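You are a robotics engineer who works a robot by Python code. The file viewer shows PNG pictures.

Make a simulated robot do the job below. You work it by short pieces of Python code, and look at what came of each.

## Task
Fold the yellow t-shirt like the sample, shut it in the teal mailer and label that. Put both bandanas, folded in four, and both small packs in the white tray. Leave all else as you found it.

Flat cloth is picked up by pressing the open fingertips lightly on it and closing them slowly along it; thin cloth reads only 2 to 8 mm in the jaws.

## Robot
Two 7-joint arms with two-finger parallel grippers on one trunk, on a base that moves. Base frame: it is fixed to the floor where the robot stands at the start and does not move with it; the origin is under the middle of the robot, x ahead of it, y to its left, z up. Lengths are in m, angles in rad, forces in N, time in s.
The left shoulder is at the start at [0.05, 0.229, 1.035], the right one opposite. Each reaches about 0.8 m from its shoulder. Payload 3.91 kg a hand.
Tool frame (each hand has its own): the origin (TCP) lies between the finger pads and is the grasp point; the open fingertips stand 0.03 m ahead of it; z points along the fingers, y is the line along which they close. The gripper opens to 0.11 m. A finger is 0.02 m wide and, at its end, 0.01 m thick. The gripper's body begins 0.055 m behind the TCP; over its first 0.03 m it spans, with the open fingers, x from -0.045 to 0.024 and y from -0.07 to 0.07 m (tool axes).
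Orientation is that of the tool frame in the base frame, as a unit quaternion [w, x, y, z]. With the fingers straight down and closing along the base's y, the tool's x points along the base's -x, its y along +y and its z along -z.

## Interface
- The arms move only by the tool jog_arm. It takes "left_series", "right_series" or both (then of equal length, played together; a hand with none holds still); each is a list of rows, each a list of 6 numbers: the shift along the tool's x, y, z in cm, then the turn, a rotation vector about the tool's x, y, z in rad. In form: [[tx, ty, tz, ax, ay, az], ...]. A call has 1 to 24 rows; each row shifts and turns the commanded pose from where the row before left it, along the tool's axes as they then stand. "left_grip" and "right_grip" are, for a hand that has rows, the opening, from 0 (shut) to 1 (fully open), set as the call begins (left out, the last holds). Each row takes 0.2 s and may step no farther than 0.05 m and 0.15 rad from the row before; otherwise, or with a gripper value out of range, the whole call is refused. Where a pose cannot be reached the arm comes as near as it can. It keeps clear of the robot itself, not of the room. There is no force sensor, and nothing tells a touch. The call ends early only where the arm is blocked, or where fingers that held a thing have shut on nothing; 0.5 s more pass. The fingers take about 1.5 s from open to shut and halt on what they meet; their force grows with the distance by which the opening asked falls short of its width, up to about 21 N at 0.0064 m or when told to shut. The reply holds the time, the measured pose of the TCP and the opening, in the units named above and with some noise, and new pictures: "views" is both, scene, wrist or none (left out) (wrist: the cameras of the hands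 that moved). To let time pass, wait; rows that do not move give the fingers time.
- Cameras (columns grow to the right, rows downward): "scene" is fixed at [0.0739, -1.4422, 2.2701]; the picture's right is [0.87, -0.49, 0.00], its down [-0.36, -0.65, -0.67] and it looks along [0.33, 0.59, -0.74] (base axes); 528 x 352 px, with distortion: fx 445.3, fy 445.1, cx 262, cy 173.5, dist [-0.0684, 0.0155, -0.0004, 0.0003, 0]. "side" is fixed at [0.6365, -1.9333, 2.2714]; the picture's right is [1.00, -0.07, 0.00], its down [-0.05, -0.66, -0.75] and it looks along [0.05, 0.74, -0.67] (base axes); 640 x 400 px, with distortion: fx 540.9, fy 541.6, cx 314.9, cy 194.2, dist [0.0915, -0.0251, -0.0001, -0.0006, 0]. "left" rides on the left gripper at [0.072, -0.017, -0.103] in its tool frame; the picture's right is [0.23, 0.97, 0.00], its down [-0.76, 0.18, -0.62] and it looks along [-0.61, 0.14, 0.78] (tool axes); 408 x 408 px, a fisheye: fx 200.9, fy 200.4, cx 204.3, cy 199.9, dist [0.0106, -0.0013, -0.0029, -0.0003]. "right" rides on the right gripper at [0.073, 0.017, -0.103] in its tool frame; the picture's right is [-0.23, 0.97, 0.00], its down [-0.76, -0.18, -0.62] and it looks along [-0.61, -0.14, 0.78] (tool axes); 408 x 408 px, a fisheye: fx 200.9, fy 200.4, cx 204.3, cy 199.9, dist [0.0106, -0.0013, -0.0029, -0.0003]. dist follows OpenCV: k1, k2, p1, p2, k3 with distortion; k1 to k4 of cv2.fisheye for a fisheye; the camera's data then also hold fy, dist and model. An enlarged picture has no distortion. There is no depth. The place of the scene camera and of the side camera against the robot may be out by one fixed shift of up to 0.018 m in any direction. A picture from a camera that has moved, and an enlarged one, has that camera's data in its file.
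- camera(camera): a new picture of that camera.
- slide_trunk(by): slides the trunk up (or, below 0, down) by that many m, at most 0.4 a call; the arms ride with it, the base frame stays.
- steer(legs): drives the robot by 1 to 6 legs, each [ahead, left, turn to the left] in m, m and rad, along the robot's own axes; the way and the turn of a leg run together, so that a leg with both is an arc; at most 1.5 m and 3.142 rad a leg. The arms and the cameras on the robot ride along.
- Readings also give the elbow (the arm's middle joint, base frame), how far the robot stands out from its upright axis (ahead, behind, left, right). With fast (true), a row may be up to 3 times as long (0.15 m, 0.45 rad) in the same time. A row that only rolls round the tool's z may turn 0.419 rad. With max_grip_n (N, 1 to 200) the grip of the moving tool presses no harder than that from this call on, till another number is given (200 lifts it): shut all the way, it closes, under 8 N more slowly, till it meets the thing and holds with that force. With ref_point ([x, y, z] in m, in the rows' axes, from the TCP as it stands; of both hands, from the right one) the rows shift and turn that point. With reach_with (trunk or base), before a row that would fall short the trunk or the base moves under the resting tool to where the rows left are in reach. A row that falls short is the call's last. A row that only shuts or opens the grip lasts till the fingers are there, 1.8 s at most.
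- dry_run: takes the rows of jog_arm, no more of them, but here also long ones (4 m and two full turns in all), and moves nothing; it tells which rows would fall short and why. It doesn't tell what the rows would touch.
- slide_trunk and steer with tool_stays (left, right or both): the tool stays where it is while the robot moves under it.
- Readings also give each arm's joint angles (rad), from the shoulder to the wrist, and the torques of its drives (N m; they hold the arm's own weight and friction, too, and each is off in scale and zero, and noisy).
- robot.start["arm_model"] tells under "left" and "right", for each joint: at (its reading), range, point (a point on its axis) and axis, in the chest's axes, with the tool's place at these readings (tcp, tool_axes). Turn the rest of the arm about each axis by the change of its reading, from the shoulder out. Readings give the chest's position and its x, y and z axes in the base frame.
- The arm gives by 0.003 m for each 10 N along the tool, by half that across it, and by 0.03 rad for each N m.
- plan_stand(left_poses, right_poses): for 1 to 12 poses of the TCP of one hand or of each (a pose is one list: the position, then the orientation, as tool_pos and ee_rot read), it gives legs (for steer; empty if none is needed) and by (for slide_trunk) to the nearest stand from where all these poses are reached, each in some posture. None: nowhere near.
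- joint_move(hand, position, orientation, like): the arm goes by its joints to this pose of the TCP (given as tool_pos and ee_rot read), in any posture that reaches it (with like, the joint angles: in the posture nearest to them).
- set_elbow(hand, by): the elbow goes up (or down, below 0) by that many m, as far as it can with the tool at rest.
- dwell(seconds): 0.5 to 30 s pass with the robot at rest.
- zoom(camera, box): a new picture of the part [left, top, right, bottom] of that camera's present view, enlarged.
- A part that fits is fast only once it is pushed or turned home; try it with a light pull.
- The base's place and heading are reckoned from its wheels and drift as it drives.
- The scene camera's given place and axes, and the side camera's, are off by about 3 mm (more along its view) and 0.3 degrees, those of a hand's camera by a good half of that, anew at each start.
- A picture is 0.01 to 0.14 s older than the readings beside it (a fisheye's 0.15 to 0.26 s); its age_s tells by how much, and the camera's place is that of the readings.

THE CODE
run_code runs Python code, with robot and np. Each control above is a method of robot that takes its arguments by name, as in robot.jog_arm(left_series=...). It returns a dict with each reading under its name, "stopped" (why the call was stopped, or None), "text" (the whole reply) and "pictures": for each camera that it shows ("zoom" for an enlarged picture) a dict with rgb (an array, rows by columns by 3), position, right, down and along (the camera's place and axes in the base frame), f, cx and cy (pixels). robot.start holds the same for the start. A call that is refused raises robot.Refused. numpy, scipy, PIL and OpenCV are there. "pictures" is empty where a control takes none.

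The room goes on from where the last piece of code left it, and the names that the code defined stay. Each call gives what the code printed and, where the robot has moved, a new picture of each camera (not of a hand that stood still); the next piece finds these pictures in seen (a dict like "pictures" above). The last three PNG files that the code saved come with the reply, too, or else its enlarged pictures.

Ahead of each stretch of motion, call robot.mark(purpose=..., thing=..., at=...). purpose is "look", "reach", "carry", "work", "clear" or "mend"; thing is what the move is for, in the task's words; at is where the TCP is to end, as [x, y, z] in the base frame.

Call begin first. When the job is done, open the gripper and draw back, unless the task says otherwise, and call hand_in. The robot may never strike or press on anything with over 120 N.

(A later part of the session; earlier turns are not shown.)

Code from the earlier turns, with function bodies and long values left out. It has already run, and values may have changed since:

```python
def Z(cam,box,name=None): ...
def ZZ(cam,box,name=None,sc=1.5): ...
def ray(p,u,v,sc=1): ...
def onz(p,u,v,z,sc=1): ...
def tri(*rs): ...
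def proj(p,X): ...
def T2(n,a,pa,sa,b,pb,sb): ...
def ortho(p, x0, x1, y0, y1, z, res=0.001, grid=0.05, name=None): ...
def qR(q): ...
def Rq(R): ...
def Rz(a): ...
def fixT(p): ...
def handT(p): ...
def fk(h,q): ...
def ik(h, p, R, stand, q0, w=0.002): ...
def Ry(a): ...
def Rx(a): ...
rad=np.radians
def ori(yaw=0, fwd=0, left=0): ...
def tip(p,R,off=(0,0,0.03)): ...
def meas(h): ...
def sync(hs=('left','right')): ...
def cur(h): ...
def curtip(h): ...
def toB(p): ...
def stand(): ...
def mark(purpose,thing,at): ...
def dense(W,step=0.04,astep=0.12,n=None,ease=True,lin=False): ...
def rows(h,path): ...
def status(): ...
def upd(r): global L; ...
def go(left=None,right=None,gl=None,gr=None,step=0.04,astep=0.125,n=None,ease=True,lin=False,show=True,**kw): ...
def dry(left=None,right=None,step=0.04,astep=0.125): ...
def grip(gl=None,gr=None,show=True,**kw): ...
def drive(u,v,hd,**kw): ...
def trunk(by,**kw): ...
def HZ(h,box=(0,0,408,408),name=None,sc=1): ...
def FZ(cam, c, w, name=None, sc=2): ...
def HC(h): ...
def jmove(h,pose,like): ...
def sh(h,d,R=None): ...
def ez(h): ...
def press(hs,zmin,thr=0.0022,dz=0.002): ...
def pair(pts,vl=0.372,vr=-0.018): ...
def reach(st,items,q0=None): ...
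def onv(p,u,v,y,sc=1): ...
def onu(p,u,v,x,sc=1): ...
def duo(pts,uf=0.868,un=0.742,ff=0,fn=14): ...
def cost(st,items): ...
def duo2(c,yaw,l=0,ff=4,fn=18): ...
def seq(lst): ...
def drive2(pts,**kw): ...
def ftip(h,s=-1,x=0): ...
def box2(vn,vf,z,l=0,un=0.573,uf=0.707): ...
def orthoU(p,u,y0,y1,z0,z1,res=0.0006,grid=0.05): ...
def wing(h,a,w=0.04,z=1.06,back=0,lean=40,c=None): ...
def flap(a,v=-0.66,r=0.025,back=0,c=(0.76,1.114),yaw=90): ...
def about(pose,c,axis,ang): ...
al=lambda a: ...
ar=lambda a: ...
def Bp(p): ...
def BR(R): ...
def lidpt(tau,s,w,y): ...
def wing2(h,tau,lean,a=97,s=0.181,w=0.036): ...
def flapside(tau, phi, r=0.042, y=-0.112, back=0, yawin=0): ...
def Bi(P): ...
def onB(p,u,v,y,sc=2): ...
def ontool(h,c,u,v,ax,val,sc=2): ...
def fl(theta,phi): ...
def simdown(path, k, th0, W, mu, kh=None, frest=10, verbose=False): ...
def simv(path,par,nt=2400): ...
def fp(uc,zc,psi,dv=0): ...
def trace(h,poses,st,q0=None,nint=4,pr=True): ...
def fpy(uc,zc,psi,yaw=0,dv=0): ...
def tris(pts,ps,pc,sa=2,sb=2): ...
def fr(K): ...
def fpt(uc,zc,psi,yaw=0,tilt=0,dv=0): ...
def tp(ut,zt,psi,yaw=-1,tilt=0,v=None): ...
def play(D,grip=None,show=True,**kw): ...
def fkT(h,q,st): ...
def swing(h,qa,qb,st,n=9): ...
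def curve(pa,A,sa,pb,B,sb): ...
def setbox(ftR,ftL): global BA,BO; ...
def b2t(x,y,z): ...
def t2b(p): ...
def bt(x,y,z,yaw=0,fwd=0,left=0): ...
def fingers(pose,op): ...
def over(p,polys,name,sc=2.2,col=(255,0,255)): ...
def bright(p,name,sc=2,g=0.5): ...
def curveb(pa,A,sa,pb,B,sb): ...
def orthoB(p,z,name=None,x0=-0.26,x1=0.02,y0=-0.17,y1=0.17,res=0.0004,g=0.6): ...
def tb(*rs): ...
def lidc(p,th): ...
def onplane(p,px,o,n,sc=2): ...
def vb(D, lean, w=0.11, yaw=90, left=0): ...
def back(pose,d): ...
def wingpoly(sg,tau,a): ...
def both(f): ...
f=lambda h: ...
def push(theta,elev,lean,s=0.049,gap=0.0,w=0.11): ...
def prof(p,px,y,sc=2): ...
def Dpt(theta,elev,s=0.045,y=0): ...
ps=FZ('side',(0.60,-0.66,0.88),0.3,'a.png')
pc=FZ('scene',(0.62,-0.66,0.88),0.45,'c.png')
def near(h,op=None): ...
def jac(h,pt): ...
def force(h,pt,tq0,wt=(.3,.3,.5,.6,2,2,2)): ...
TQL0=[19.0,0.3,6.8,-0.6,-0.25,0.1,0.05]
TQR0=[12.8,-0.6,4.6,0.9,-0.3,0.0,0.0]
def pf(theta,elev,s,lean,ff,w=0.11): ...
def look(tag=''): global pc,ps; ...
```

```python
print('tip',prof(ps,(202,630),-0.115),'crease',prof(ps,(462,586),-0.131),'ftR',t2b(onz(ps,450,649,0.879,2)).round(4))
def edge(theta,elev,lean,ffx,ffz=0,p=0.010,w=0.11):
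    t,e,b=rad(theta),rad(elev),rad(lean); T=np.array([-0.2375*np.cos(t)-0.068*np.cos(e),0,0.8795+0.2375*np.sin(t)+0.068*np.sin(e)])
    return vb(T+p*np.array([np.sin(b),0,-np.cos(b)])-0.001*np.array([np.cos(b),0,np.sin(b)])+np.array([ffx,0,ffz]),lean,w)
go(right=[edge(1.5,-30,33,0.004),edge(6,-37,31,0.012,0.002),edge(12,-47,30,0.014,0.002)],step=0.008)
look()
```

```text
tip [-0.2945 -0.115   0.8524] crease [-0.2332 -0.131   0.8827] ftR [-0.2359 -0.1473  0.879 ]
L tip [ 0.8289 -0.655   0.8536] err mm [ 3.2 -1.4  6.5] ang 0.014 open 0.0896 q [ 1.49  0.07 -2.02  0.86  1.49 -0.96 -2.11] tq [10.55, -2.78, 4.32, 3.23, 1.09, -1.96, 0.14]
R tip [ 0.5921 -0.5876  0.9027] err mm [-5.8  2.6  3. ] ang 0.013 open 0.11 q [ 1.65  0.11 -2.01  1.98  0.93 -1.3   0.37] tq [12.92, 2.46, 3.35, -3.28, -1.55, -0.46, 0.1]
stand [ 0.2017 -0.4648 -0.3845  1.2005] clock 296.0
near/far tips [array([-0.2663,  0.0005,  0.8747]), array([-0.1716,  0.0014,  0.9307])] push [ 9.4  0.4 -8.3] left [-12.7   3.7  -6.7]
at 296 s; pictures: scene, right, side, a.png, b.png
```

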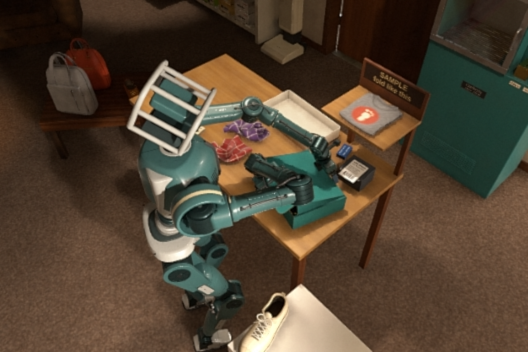

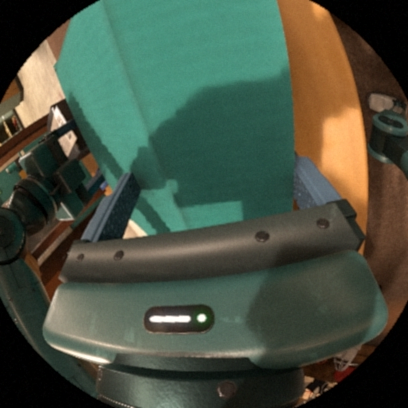

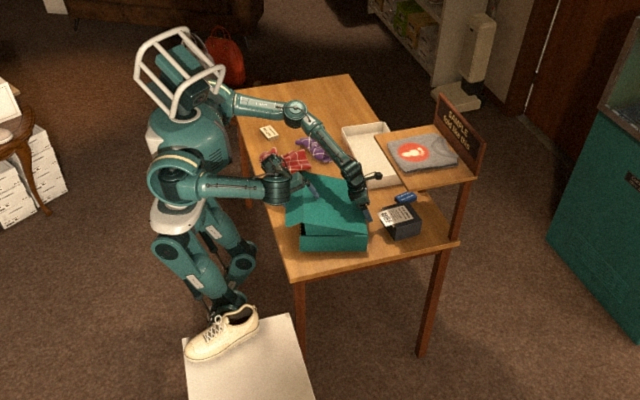

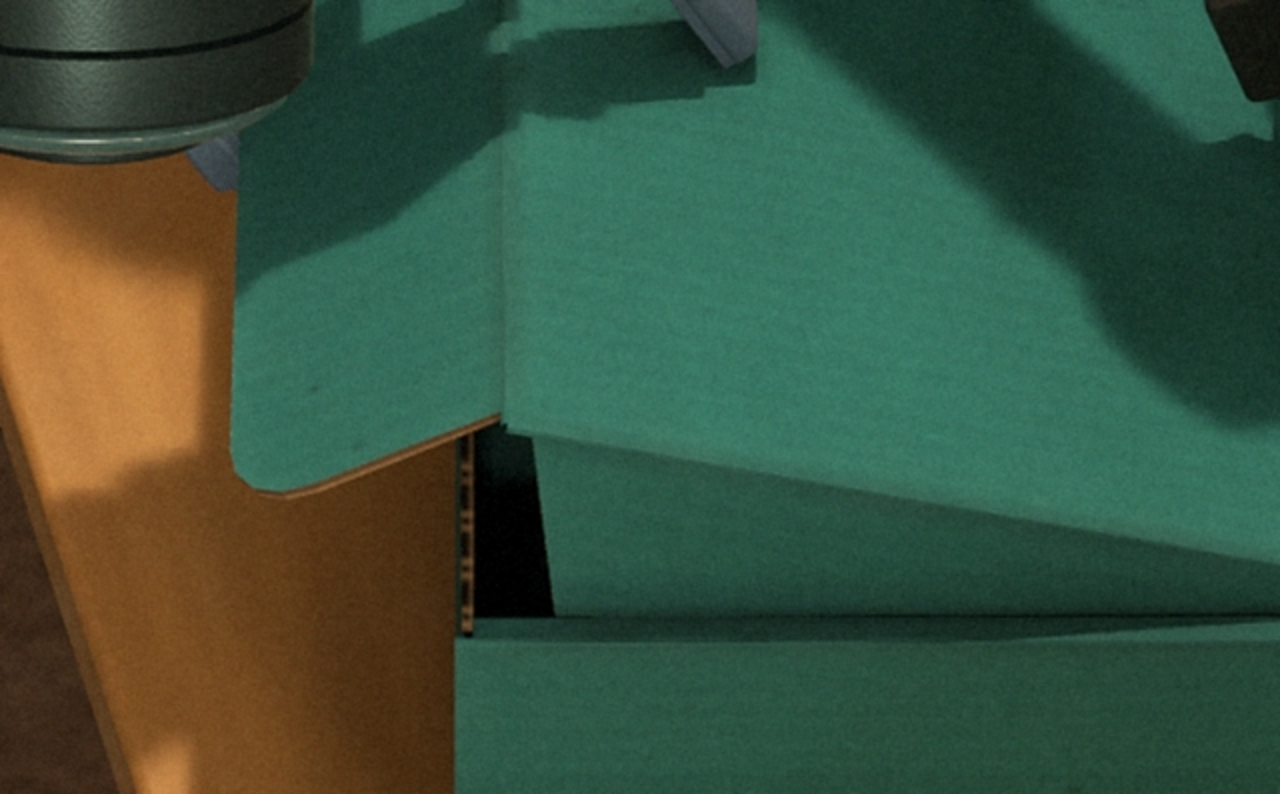

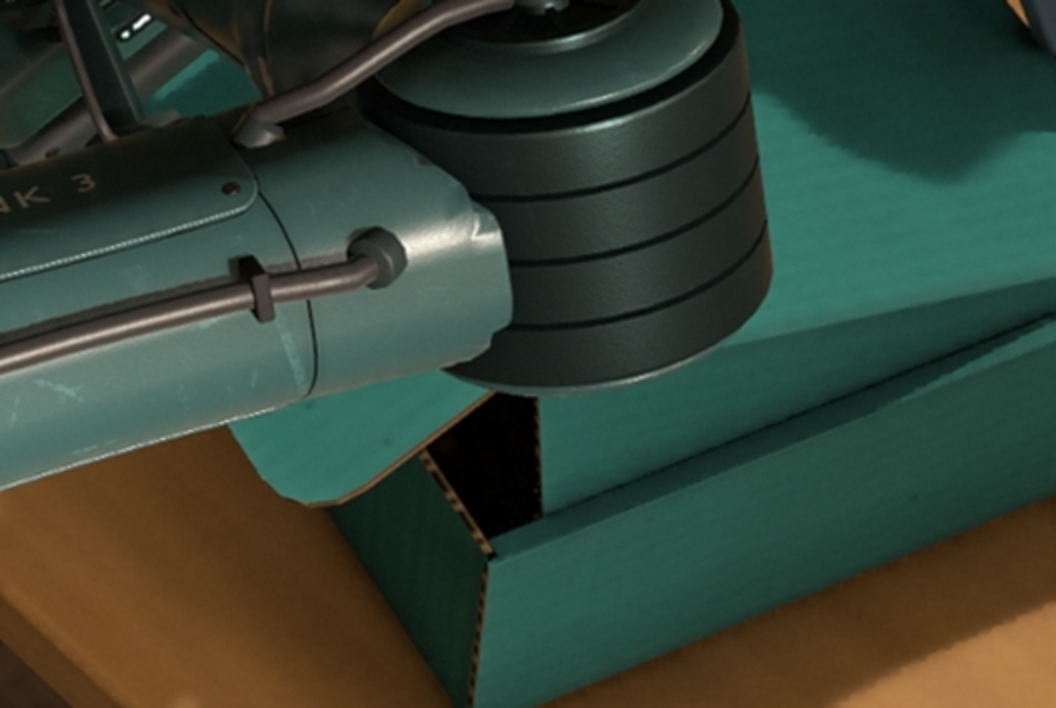

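```python
print('tip',prof(ps,(231,455),-0.115),'crease',prof(ps,(503,415),-0.131),'ftR',t2b(onz(ps,455,639,0.879,2)).round(4))
go(right=[vb((-0.278,0,0.877),29),vb((-0.301,0,0.915),23),vb((-0.297,0,0.94),19),vb((-0.278,0,0.941),18)],step=0.016)
look()
```

```text
tip [-0.2856 -0.115   0.9098] crease [-0.223  -0.131   0.9377] ftR [-0.2348 -0.1442  0.879 ]
L tip [ 0.8266 -0.6543  0.8534] err mm [ 1.  -0.7  6.3] ang 0.008 open 0.0896 q [ 1.49  0.07 -2.02  0.86  1.49 -0.97 -2.1 ] tq [12.14, -1.57, 4.81, 0.1, 0.42, -0.53, 0.08]
R tip [ 0.5853 -0.5861  0.9593] err mm [0.  0.6 1.3] ang 0.002 open 0.11 q [ 1.73  0.18 -1.83  1.92  1.32 -1.32  0.11] tq [11.96, -0.77, 4.84, 0.48, -0.24, -0.16, 0.08]
stand [ 0.2017 -0.4648 -0.3845  1.2024] clock 298.0
near/far tips [array([-0.2782,  0.0007,  0.9423]), array([-0.1736,  0.0006,  0.9762])] push [-0.1 -0.5  0.2] left [-2.3  0.5 -9.6]
at 298 s; pictures: scene, right, side, a.png, b.png
```

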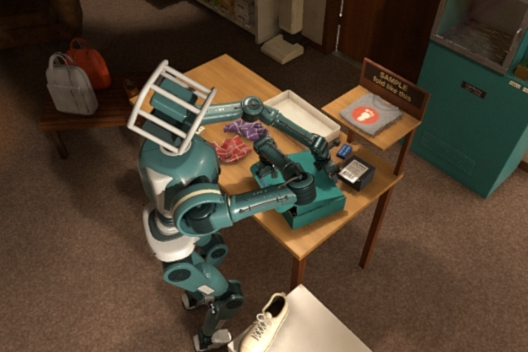

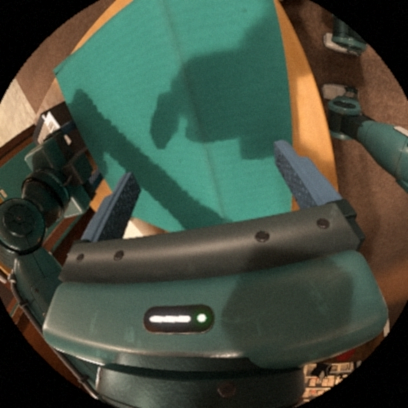

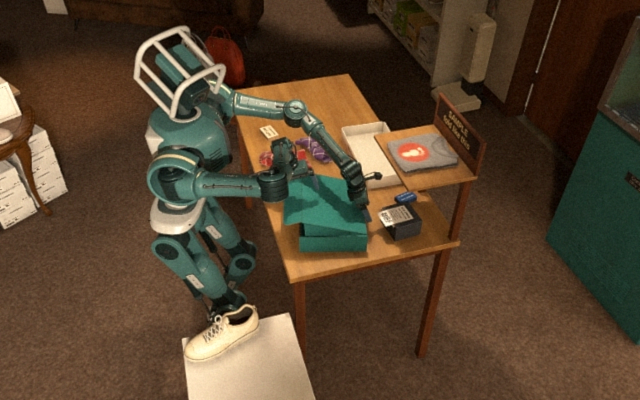

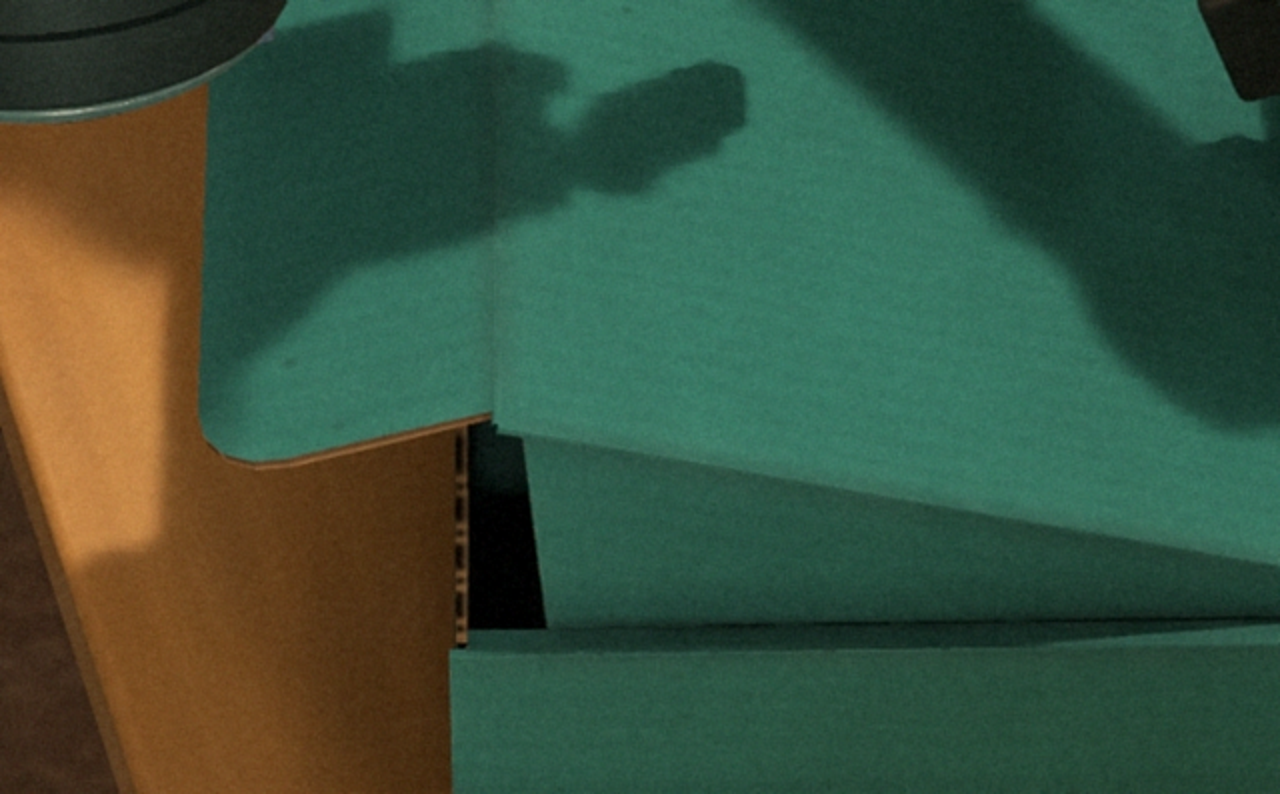

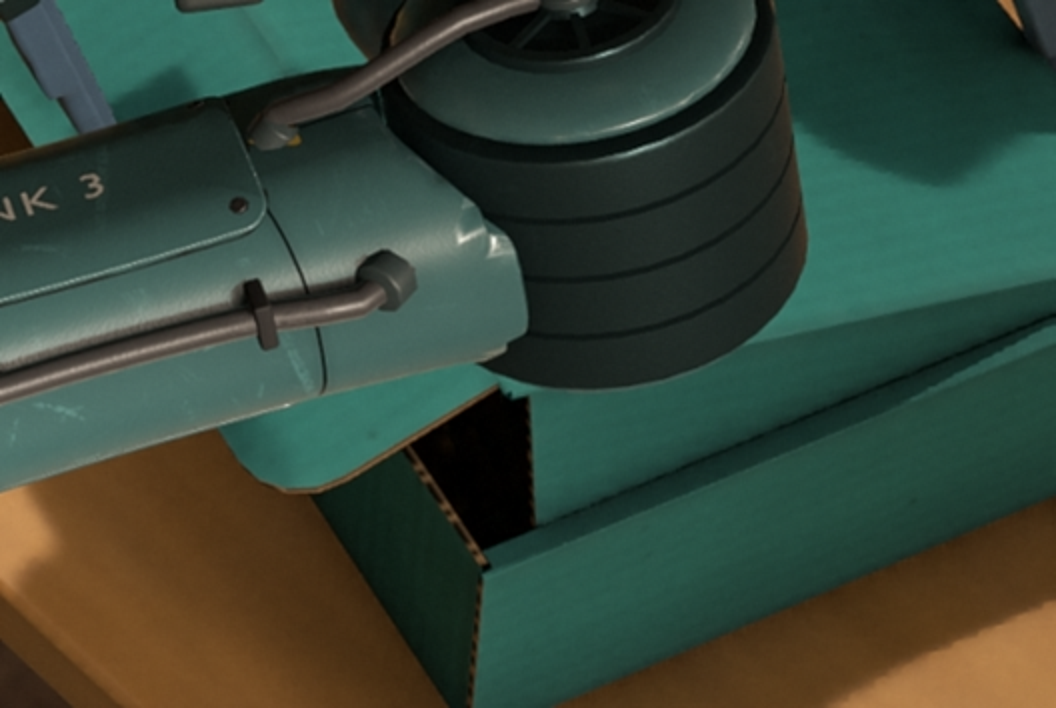

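```python
go(right=[pf(14.5,-17,0.055,18,(0.005,0.001)),pf(14,-36,0.055,18,(0.009,-0.001)),pf(14.5,-52,0.055,19,(0.013,-0.001)),pf(15.5,-66,0.054,20,(0.017,0))],step=0.009)
look()
```

```text
L tip [ 0.8271 -0.6543  0.8535] err mm [ 1.5 -0.7  6.4] ang 0.009 open 0.0896 q [ 1.49  0.07 -2.02  0.86  1.49 -0.96 -2.1 ] tq [11.64, -1.21, 4.48, 1.03, 0.63, -0.75, 0.0]
R tip [ 0.6246 -0.5974  0.9139] err mm [-1.1  0.5  1. ] ang 0.011 open 0.11 q [ 1.64  0.15 -1.9   1.77  1.22 -1.24  0.04] tq [13.38, -0.45, 4.52, -0.11, -0.74, 0.03, -0.02]
stand [ 0.2017 -0.4648 -0.3845  1.2024] clock 300.3
near/far tips [array([-0.2369,  0.0006,  0.8956]), array([-0.1332,  0.    ,  0.9322])] push [ 2.3  0.2 -0.8] left [-4.3  0.8 -9.9]
at 300 s; pictures: scene, right, side, a.png, b.png
```

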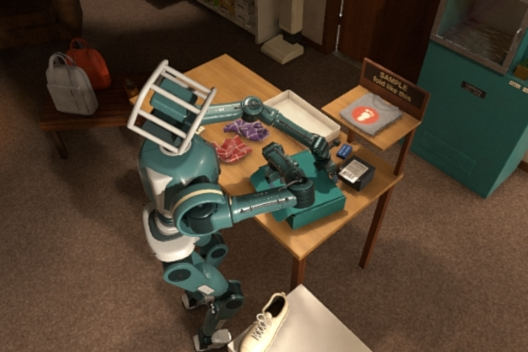

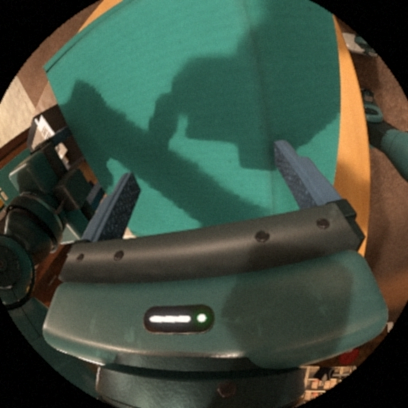

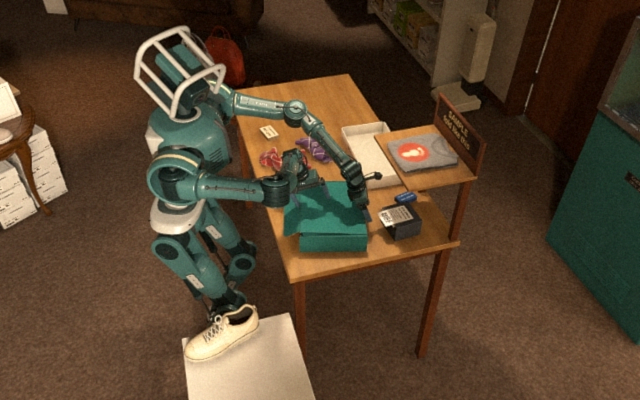

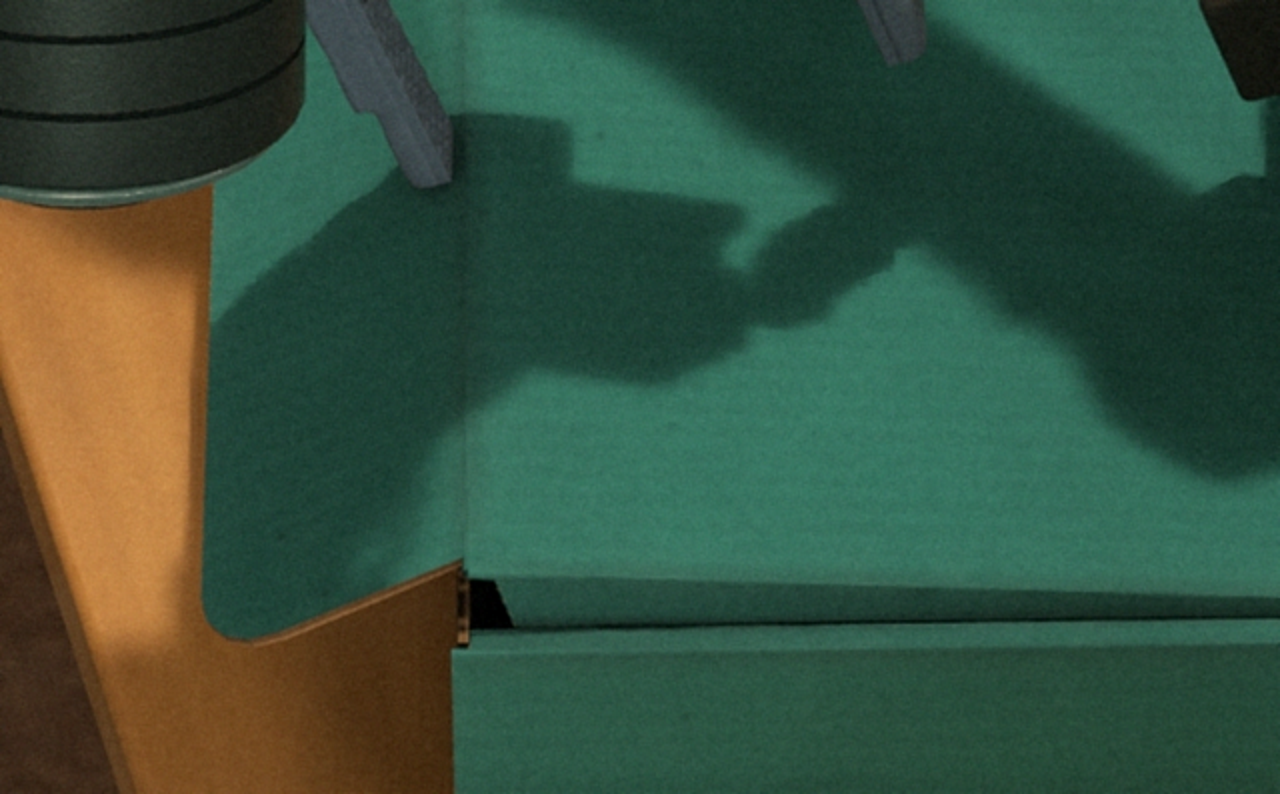

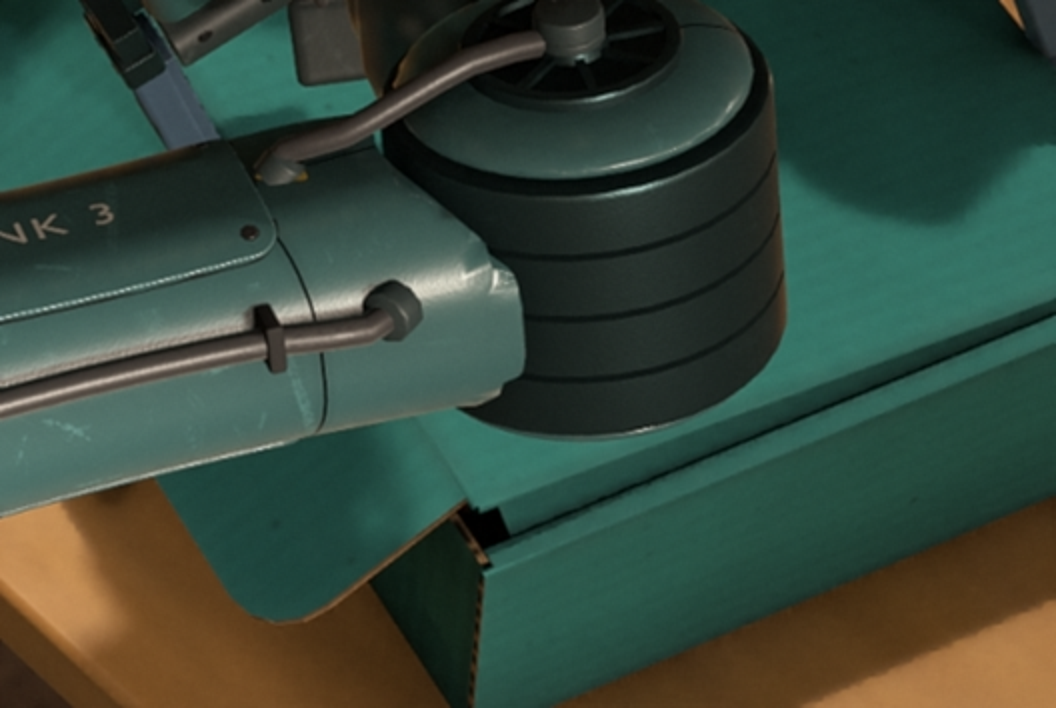

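```python
print('tip',prof(ps,(202,600),-0.115),'crease',prof(ps,(465,561),-0.131))
def edgec(theta,elev,lean,ffx,ffz=0,p=0.011):
    t,e,b=rad(theta),rad(elev),rad(lean); T=np.array([-0.2375*np.cos(t)-0.068*np.cos(e),0,0.8795+0.2375*np.sin(t)+0.068*np.sin(e)])
    c=T+p*np.array([np.sin(b),0,-np.cos(b)])-0.0115*np.array([np.cos(b),0,np.sin(b)])+np.array([ffx,0,ffz])
    return bt(*c,90,lean)
mark('work','teal mailer',edgec(22,-88,16,0.012)[0])
go(right=[bt(-0.215,0,0.93,90,16),bt(-0.285,0,0.92,90,10),bt(-0.314,0,0.885,90,6)],gr=0.001,n=9,show=False)
go(right=[edgec(3,-28,6,-0.005),edgec(3,-29,6,0.007),edgec(7,-37,7,0.012),edgec(12,-48,8,0.013)],step=0.009)
look(); print(t2b(curtip('right')))
```

```text
tip [-0.2941 -0.115   0.8624] crease [-0.2324 -0.131   0.8909]
L tip [ 0.827  -0.6543  0.8534] err mm [ 1.4 -0.7  6.3] ang 0.009 open 0.0896 q [ 1.5   0.07 -2.02  0.86  1.49 -0.97 -2.1 ] tq [11.37, -1.22, 4.48, 1.57, 0.6, -0.77, 0.14]
R tip [ 0.5357 -0.5722  0.8665] err mm [-2.2  1.3  0.6] ang 0.011 open 0.0 q [ 1.55  0.15 -1.94  1.9   1.29 -1.24  0.13] tq [13.56, 0.96, 4.84, -0.32, -1.08, -0.34, 0.09]
stand [ 0.2017 -0.4648 -0.3845  1.2012] clock 305.0
near/far tips [array([-0.2774,  0.0008,  0.8665]), array([-0.2774,  0.0008,  0.8665])] push [ 3.7 -1.   0.3] left [ -4.6   0.7 -10.3]
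[-0.2747 -0.      0.8659]
at 305 s; pictures: scene, right, side, a.png, b.png
```

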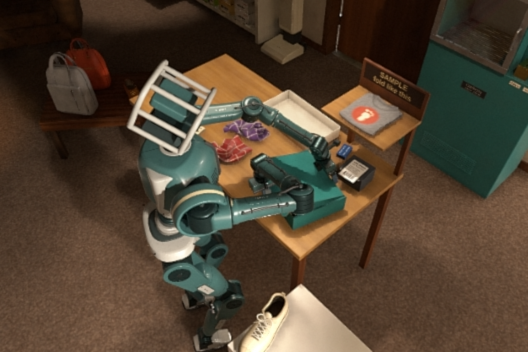

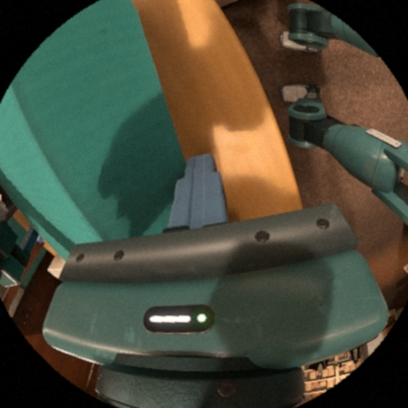

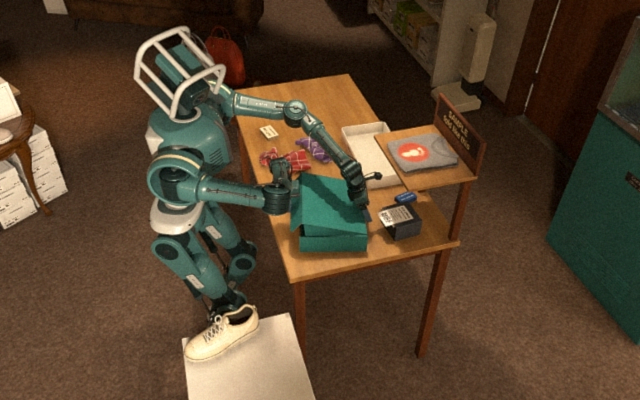

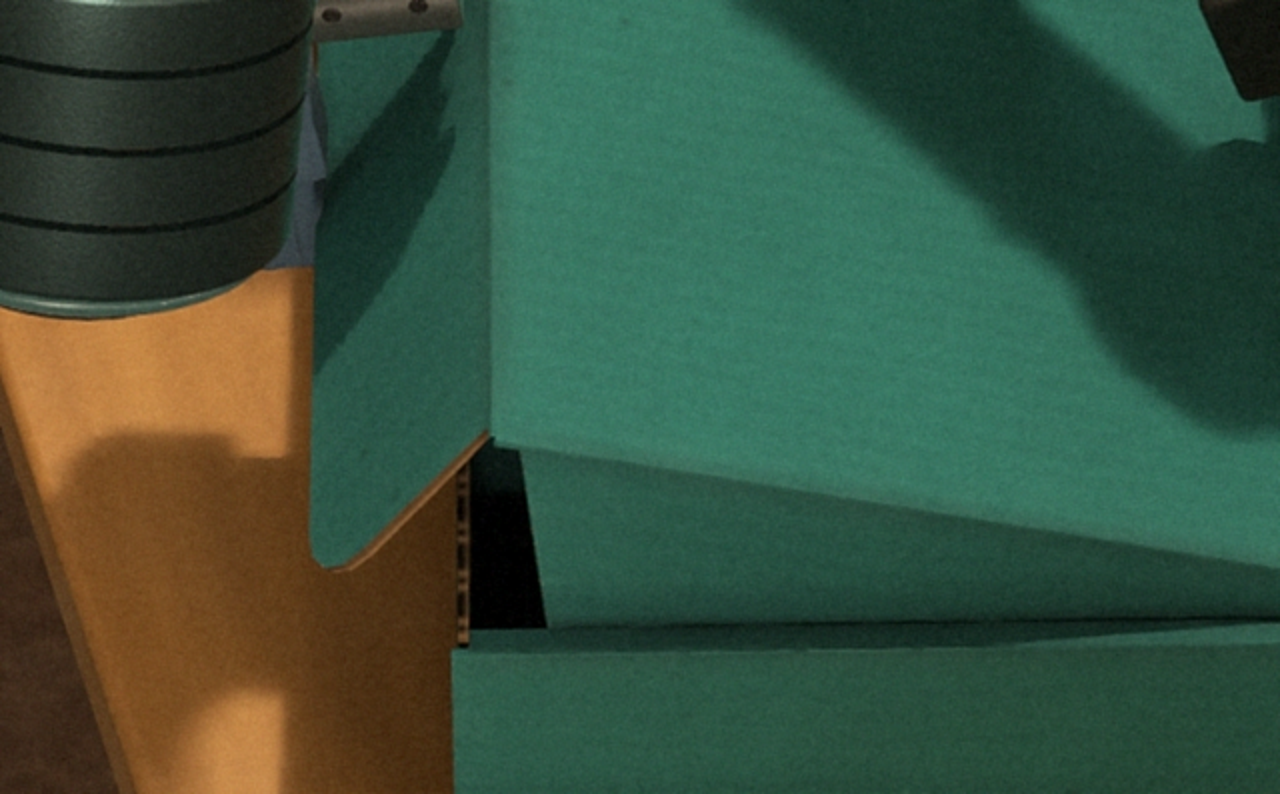

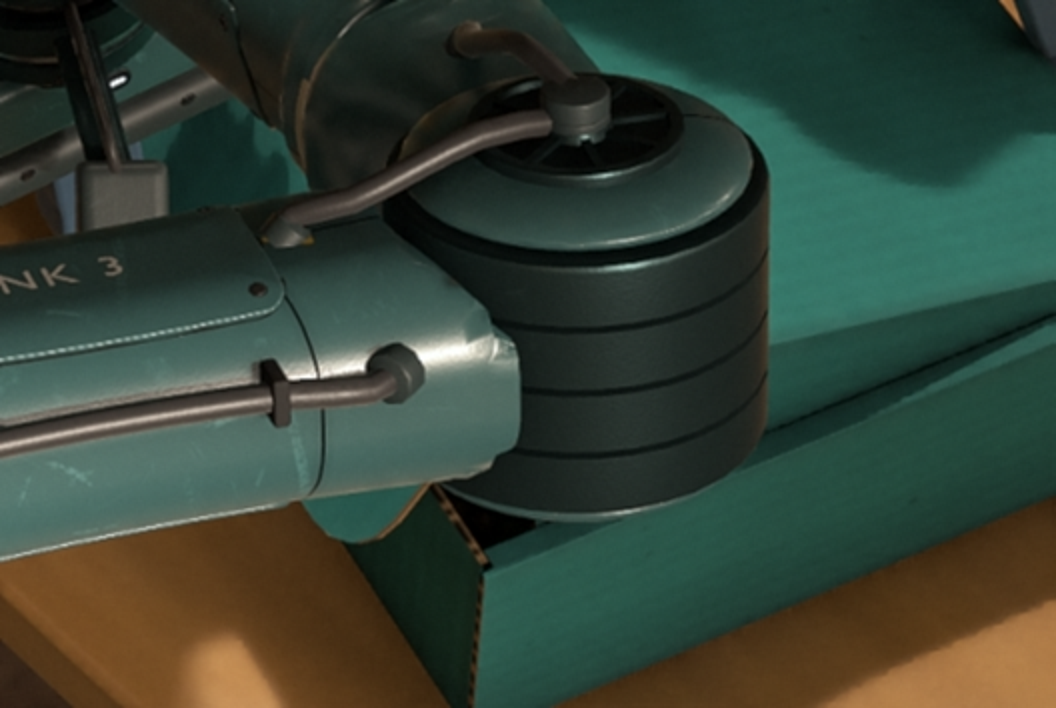

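```python
print('tip',prof(ps,(310,535),-0.115),'crease',prof(ps,(492,432),-0.131))
go(right=[edgec(17,-61,11,0.011),edgec(20.5,-75,14,0.010),edgec(21.5,-90,17,0.010)],step=0.009)
look(); print(t2b(curtip('right')))
```

```text
tip [-0.2684 -0.115   0.8836] crease [-0.2255 -0.131   0.9323]
L tip [ 0.827  -0.6543  0.8534] err mm [ 1.4 -0.7  6.3] ang 0.009 open 0.0896 q [ 1.5   0.07 -2.02  0.86  1.49 -0.97 -2.1 ] tq [11.42, -0.95, 4.33, 1.53, 0.65, -0.76, 0.04]
R tip [ 0.5905 -0.5868  0.8853] err mm [-1.5  1.6  0.6] ang 0.007 open 0.0 q [ 1.61  0.14 -1.95  1.84  1.19 -1.22  0.12] tq [13.69, -0.14, 4.46, -0.36, -1.03, -0.29, 0.01]
stand [ 0.2017 -0.4648 -0.3845  1.201 ] clock 307.1
near/far tips [array([-0.2208,  0.0013,  0.8853]), array([-0.2208,  0.0013,  0.8853])] push [ 3.6 -0.7 -0.3] left [ -4.6   0.7 -10.4]
[-0.2188  0.      0.8847]
at 307 s; pictures: scene, right, side, a.png, b.png
```

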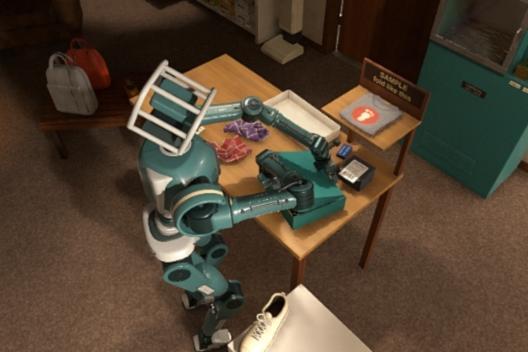

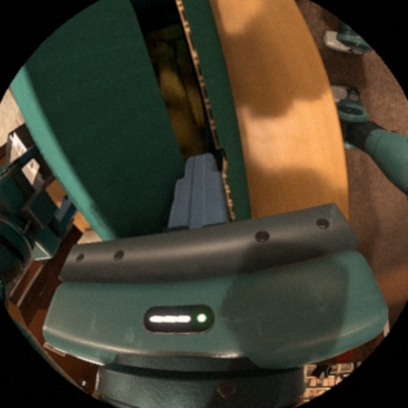

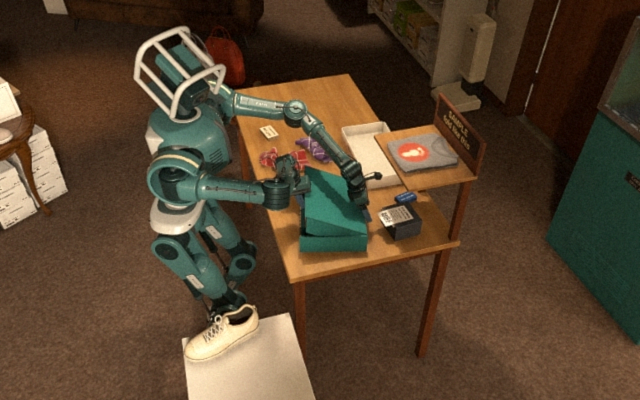

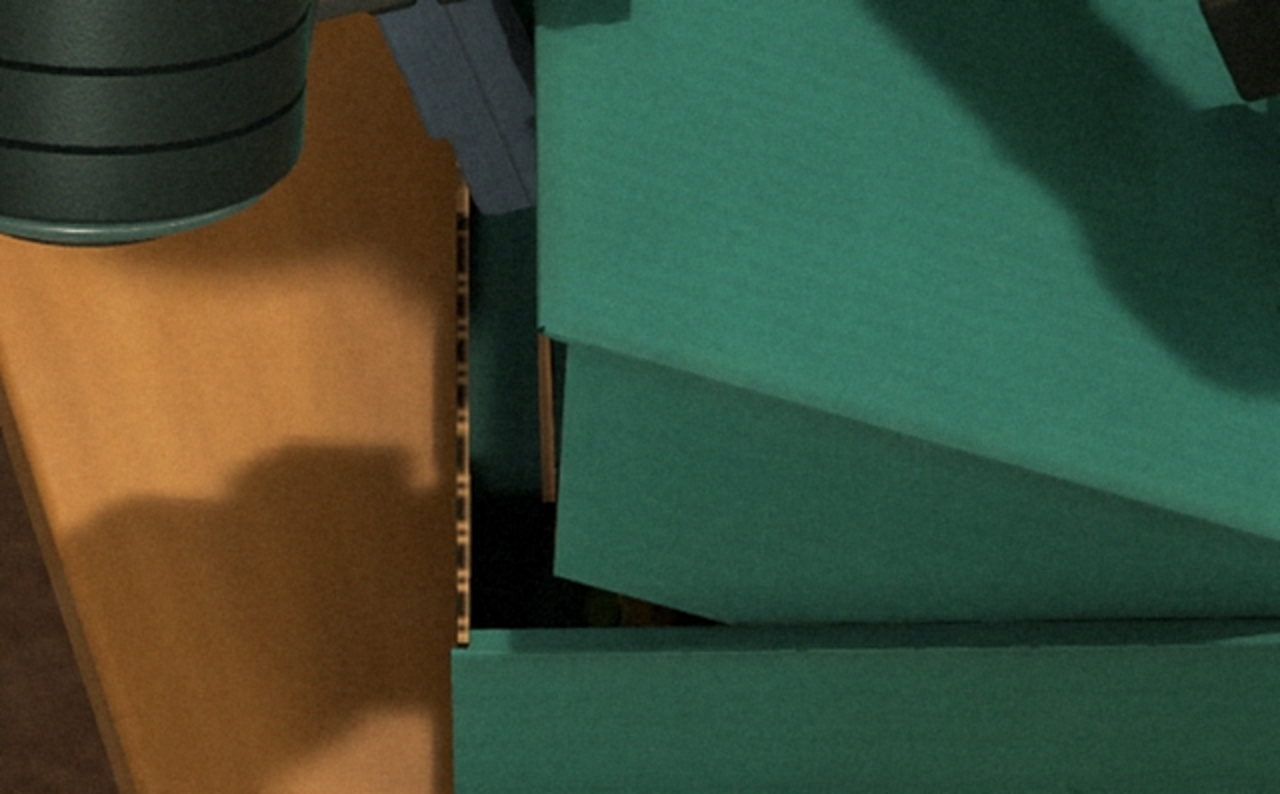

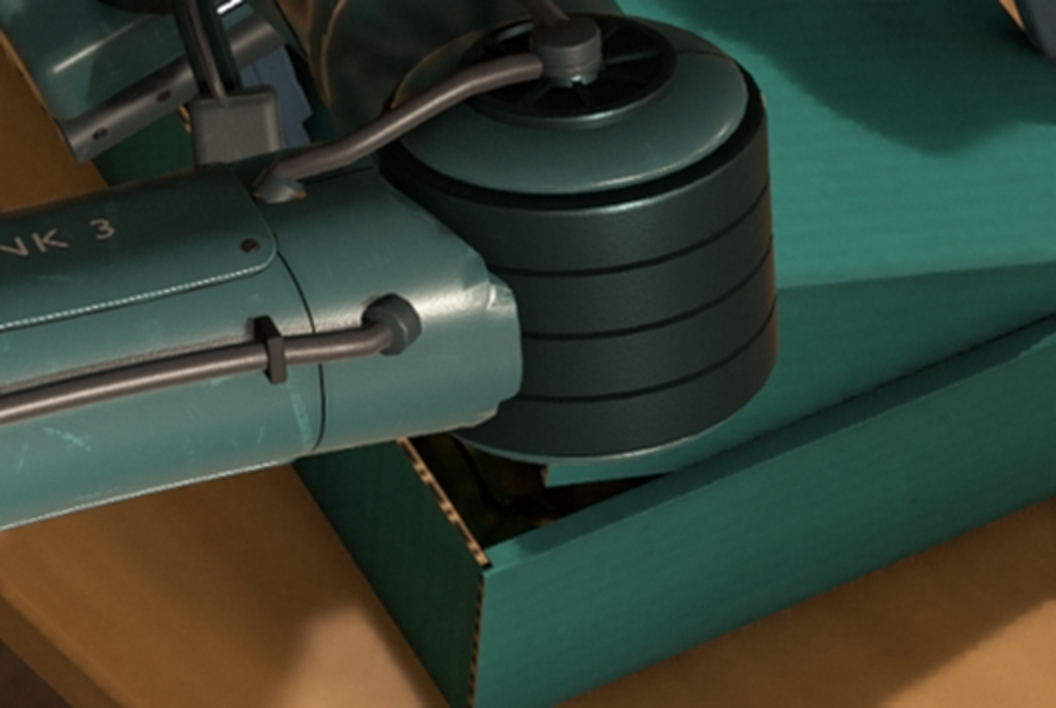

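```python
go(right=[bt(-0.262,0,0.90,90,16),bt(-0.272,0,0.95,90,15),bt(-0.245,0,0.982,90,14)],step=0.025,show=False)
go(right=[bt(-0.22,0,0.985,90,13)],gr=0.11,n=5,show=False)
go(right=[vb((-0.262,0,0.945),12),pf(21.5,-58,0.045,11,(0.0,0.0))],step=0.02,show=False)
look()
```

```text
near/far tips [array([-0.2477,  0.0006,  0.9317]), array([-0.1427,  0.0017,  0.9553])] push [ 4.7 -0.1 -2.7] left [ -7.    2.1 -20.2]
at 312 s; pictures: scene, right, left, side, a.png, b.png
```

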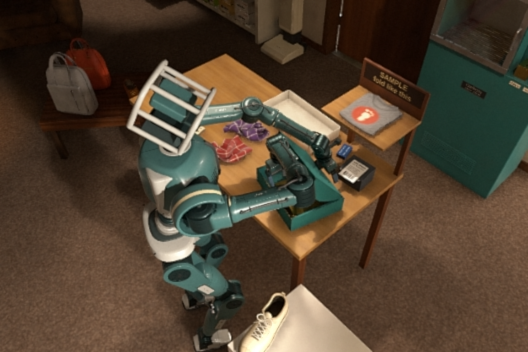

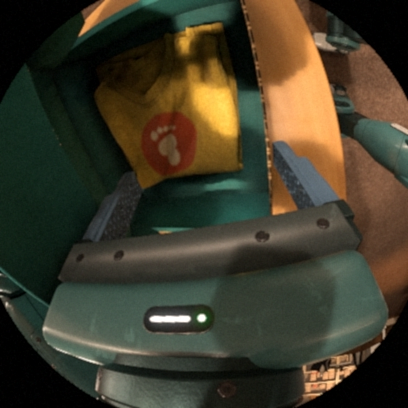

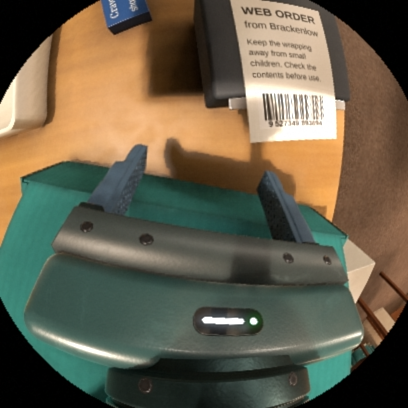

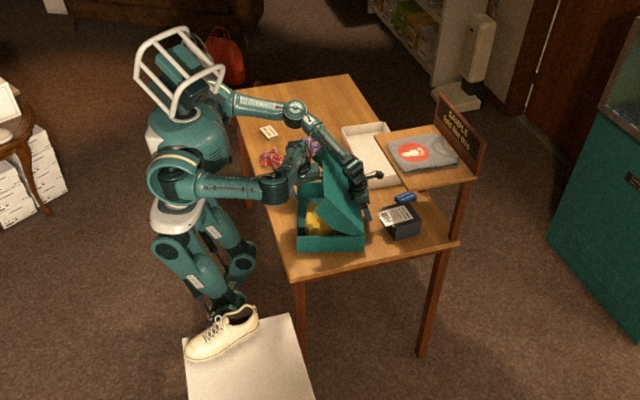

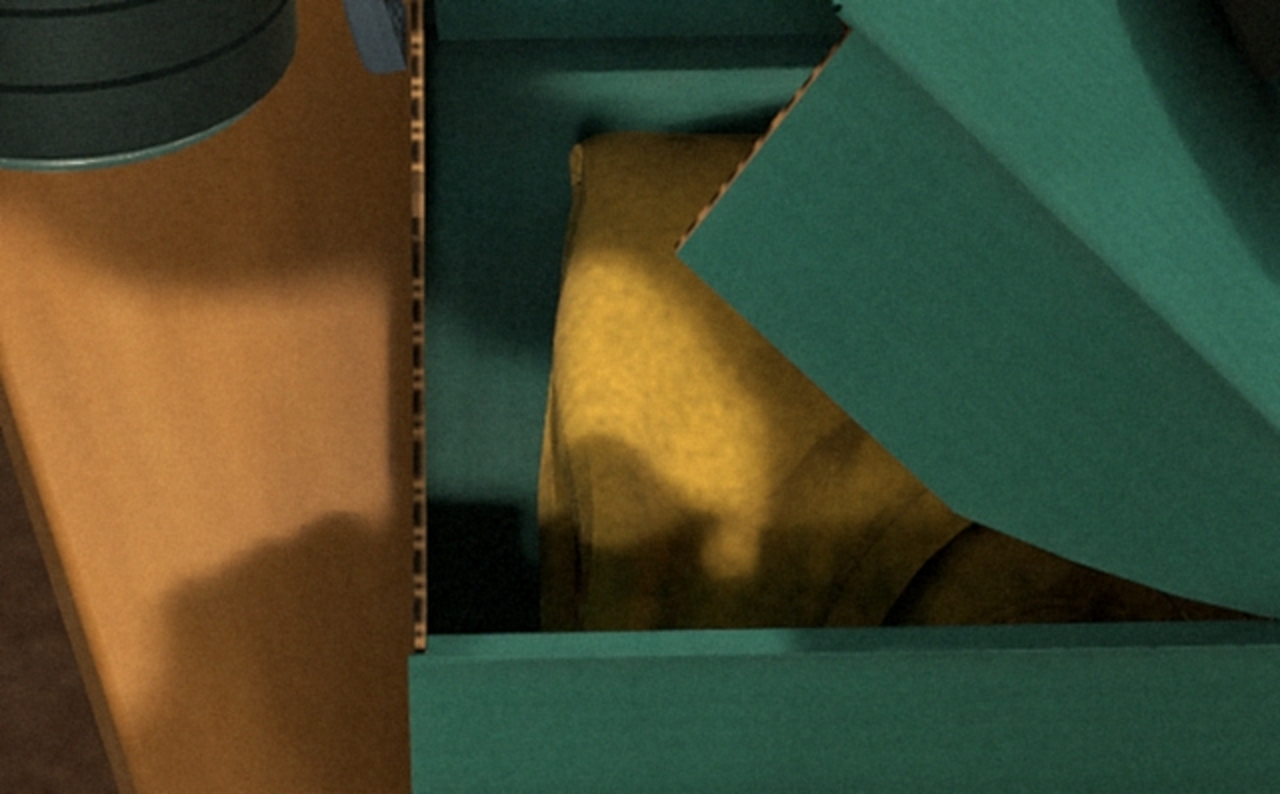

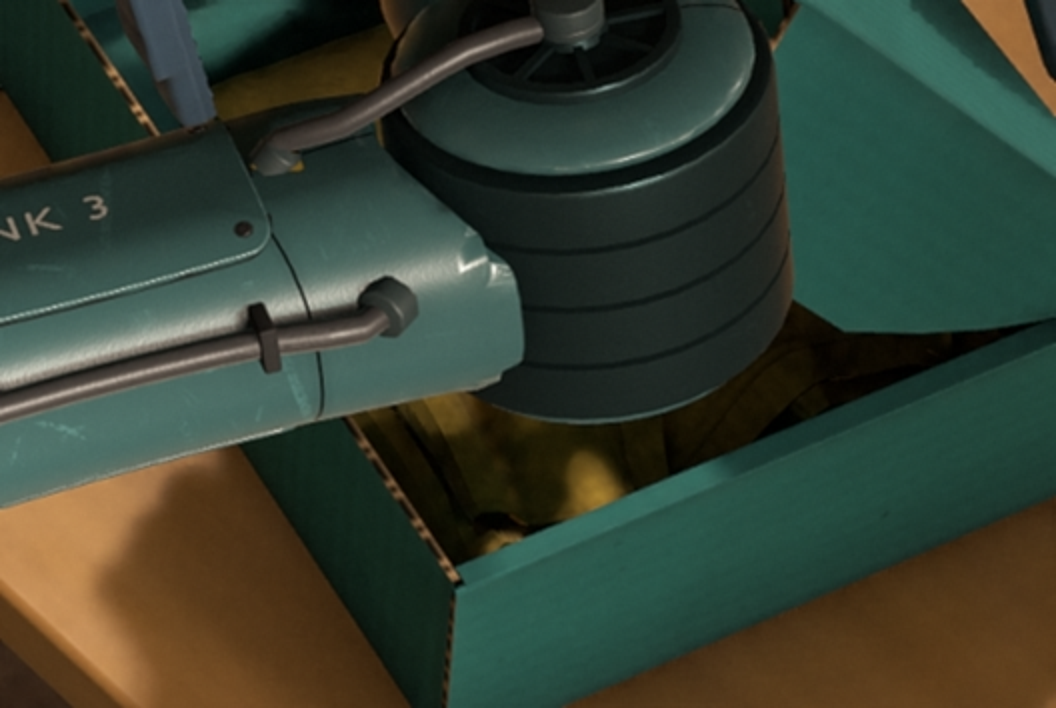

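```python
status()
ps=FZ('side',(0.68,-0.64,1.0),0.45,'a.png'); pc=FZ('scene',(0.68,-0.64,1.0),0.45,'b.png'); pr=HZ('right',(0,0,408,408)); bright(pr,'c.png',2,0.6)
```

```text
L tip [ 0.8268 -0.6544  0.8585] err mm [ 2.2 -1.  11.8] ang 0.029 open 0.0899 q [ 1.49  0.06 -2.    0.81  1.54 -1.   -2.16] tq [4.37, -3.01, 2.43, 3.75, 0.7, -1.65, -0.11]
R tip [ 0.615  -0.5938  0.9435] err mm [-3.6  1.9  3.7] ang 0.031 open 0.1076 q [ 1.68  0.16 -1.82  1.73  1.42 -1.29 -0.09] tq [12.65, 2.2, 3.84, -2.53, -1.04, 0.08, 0.13]
stand [ 0.2017 -0.4648 -0.3845  1.2021] clock 311.6
at 312 s; pictures: a.png, b.png, c.png
```

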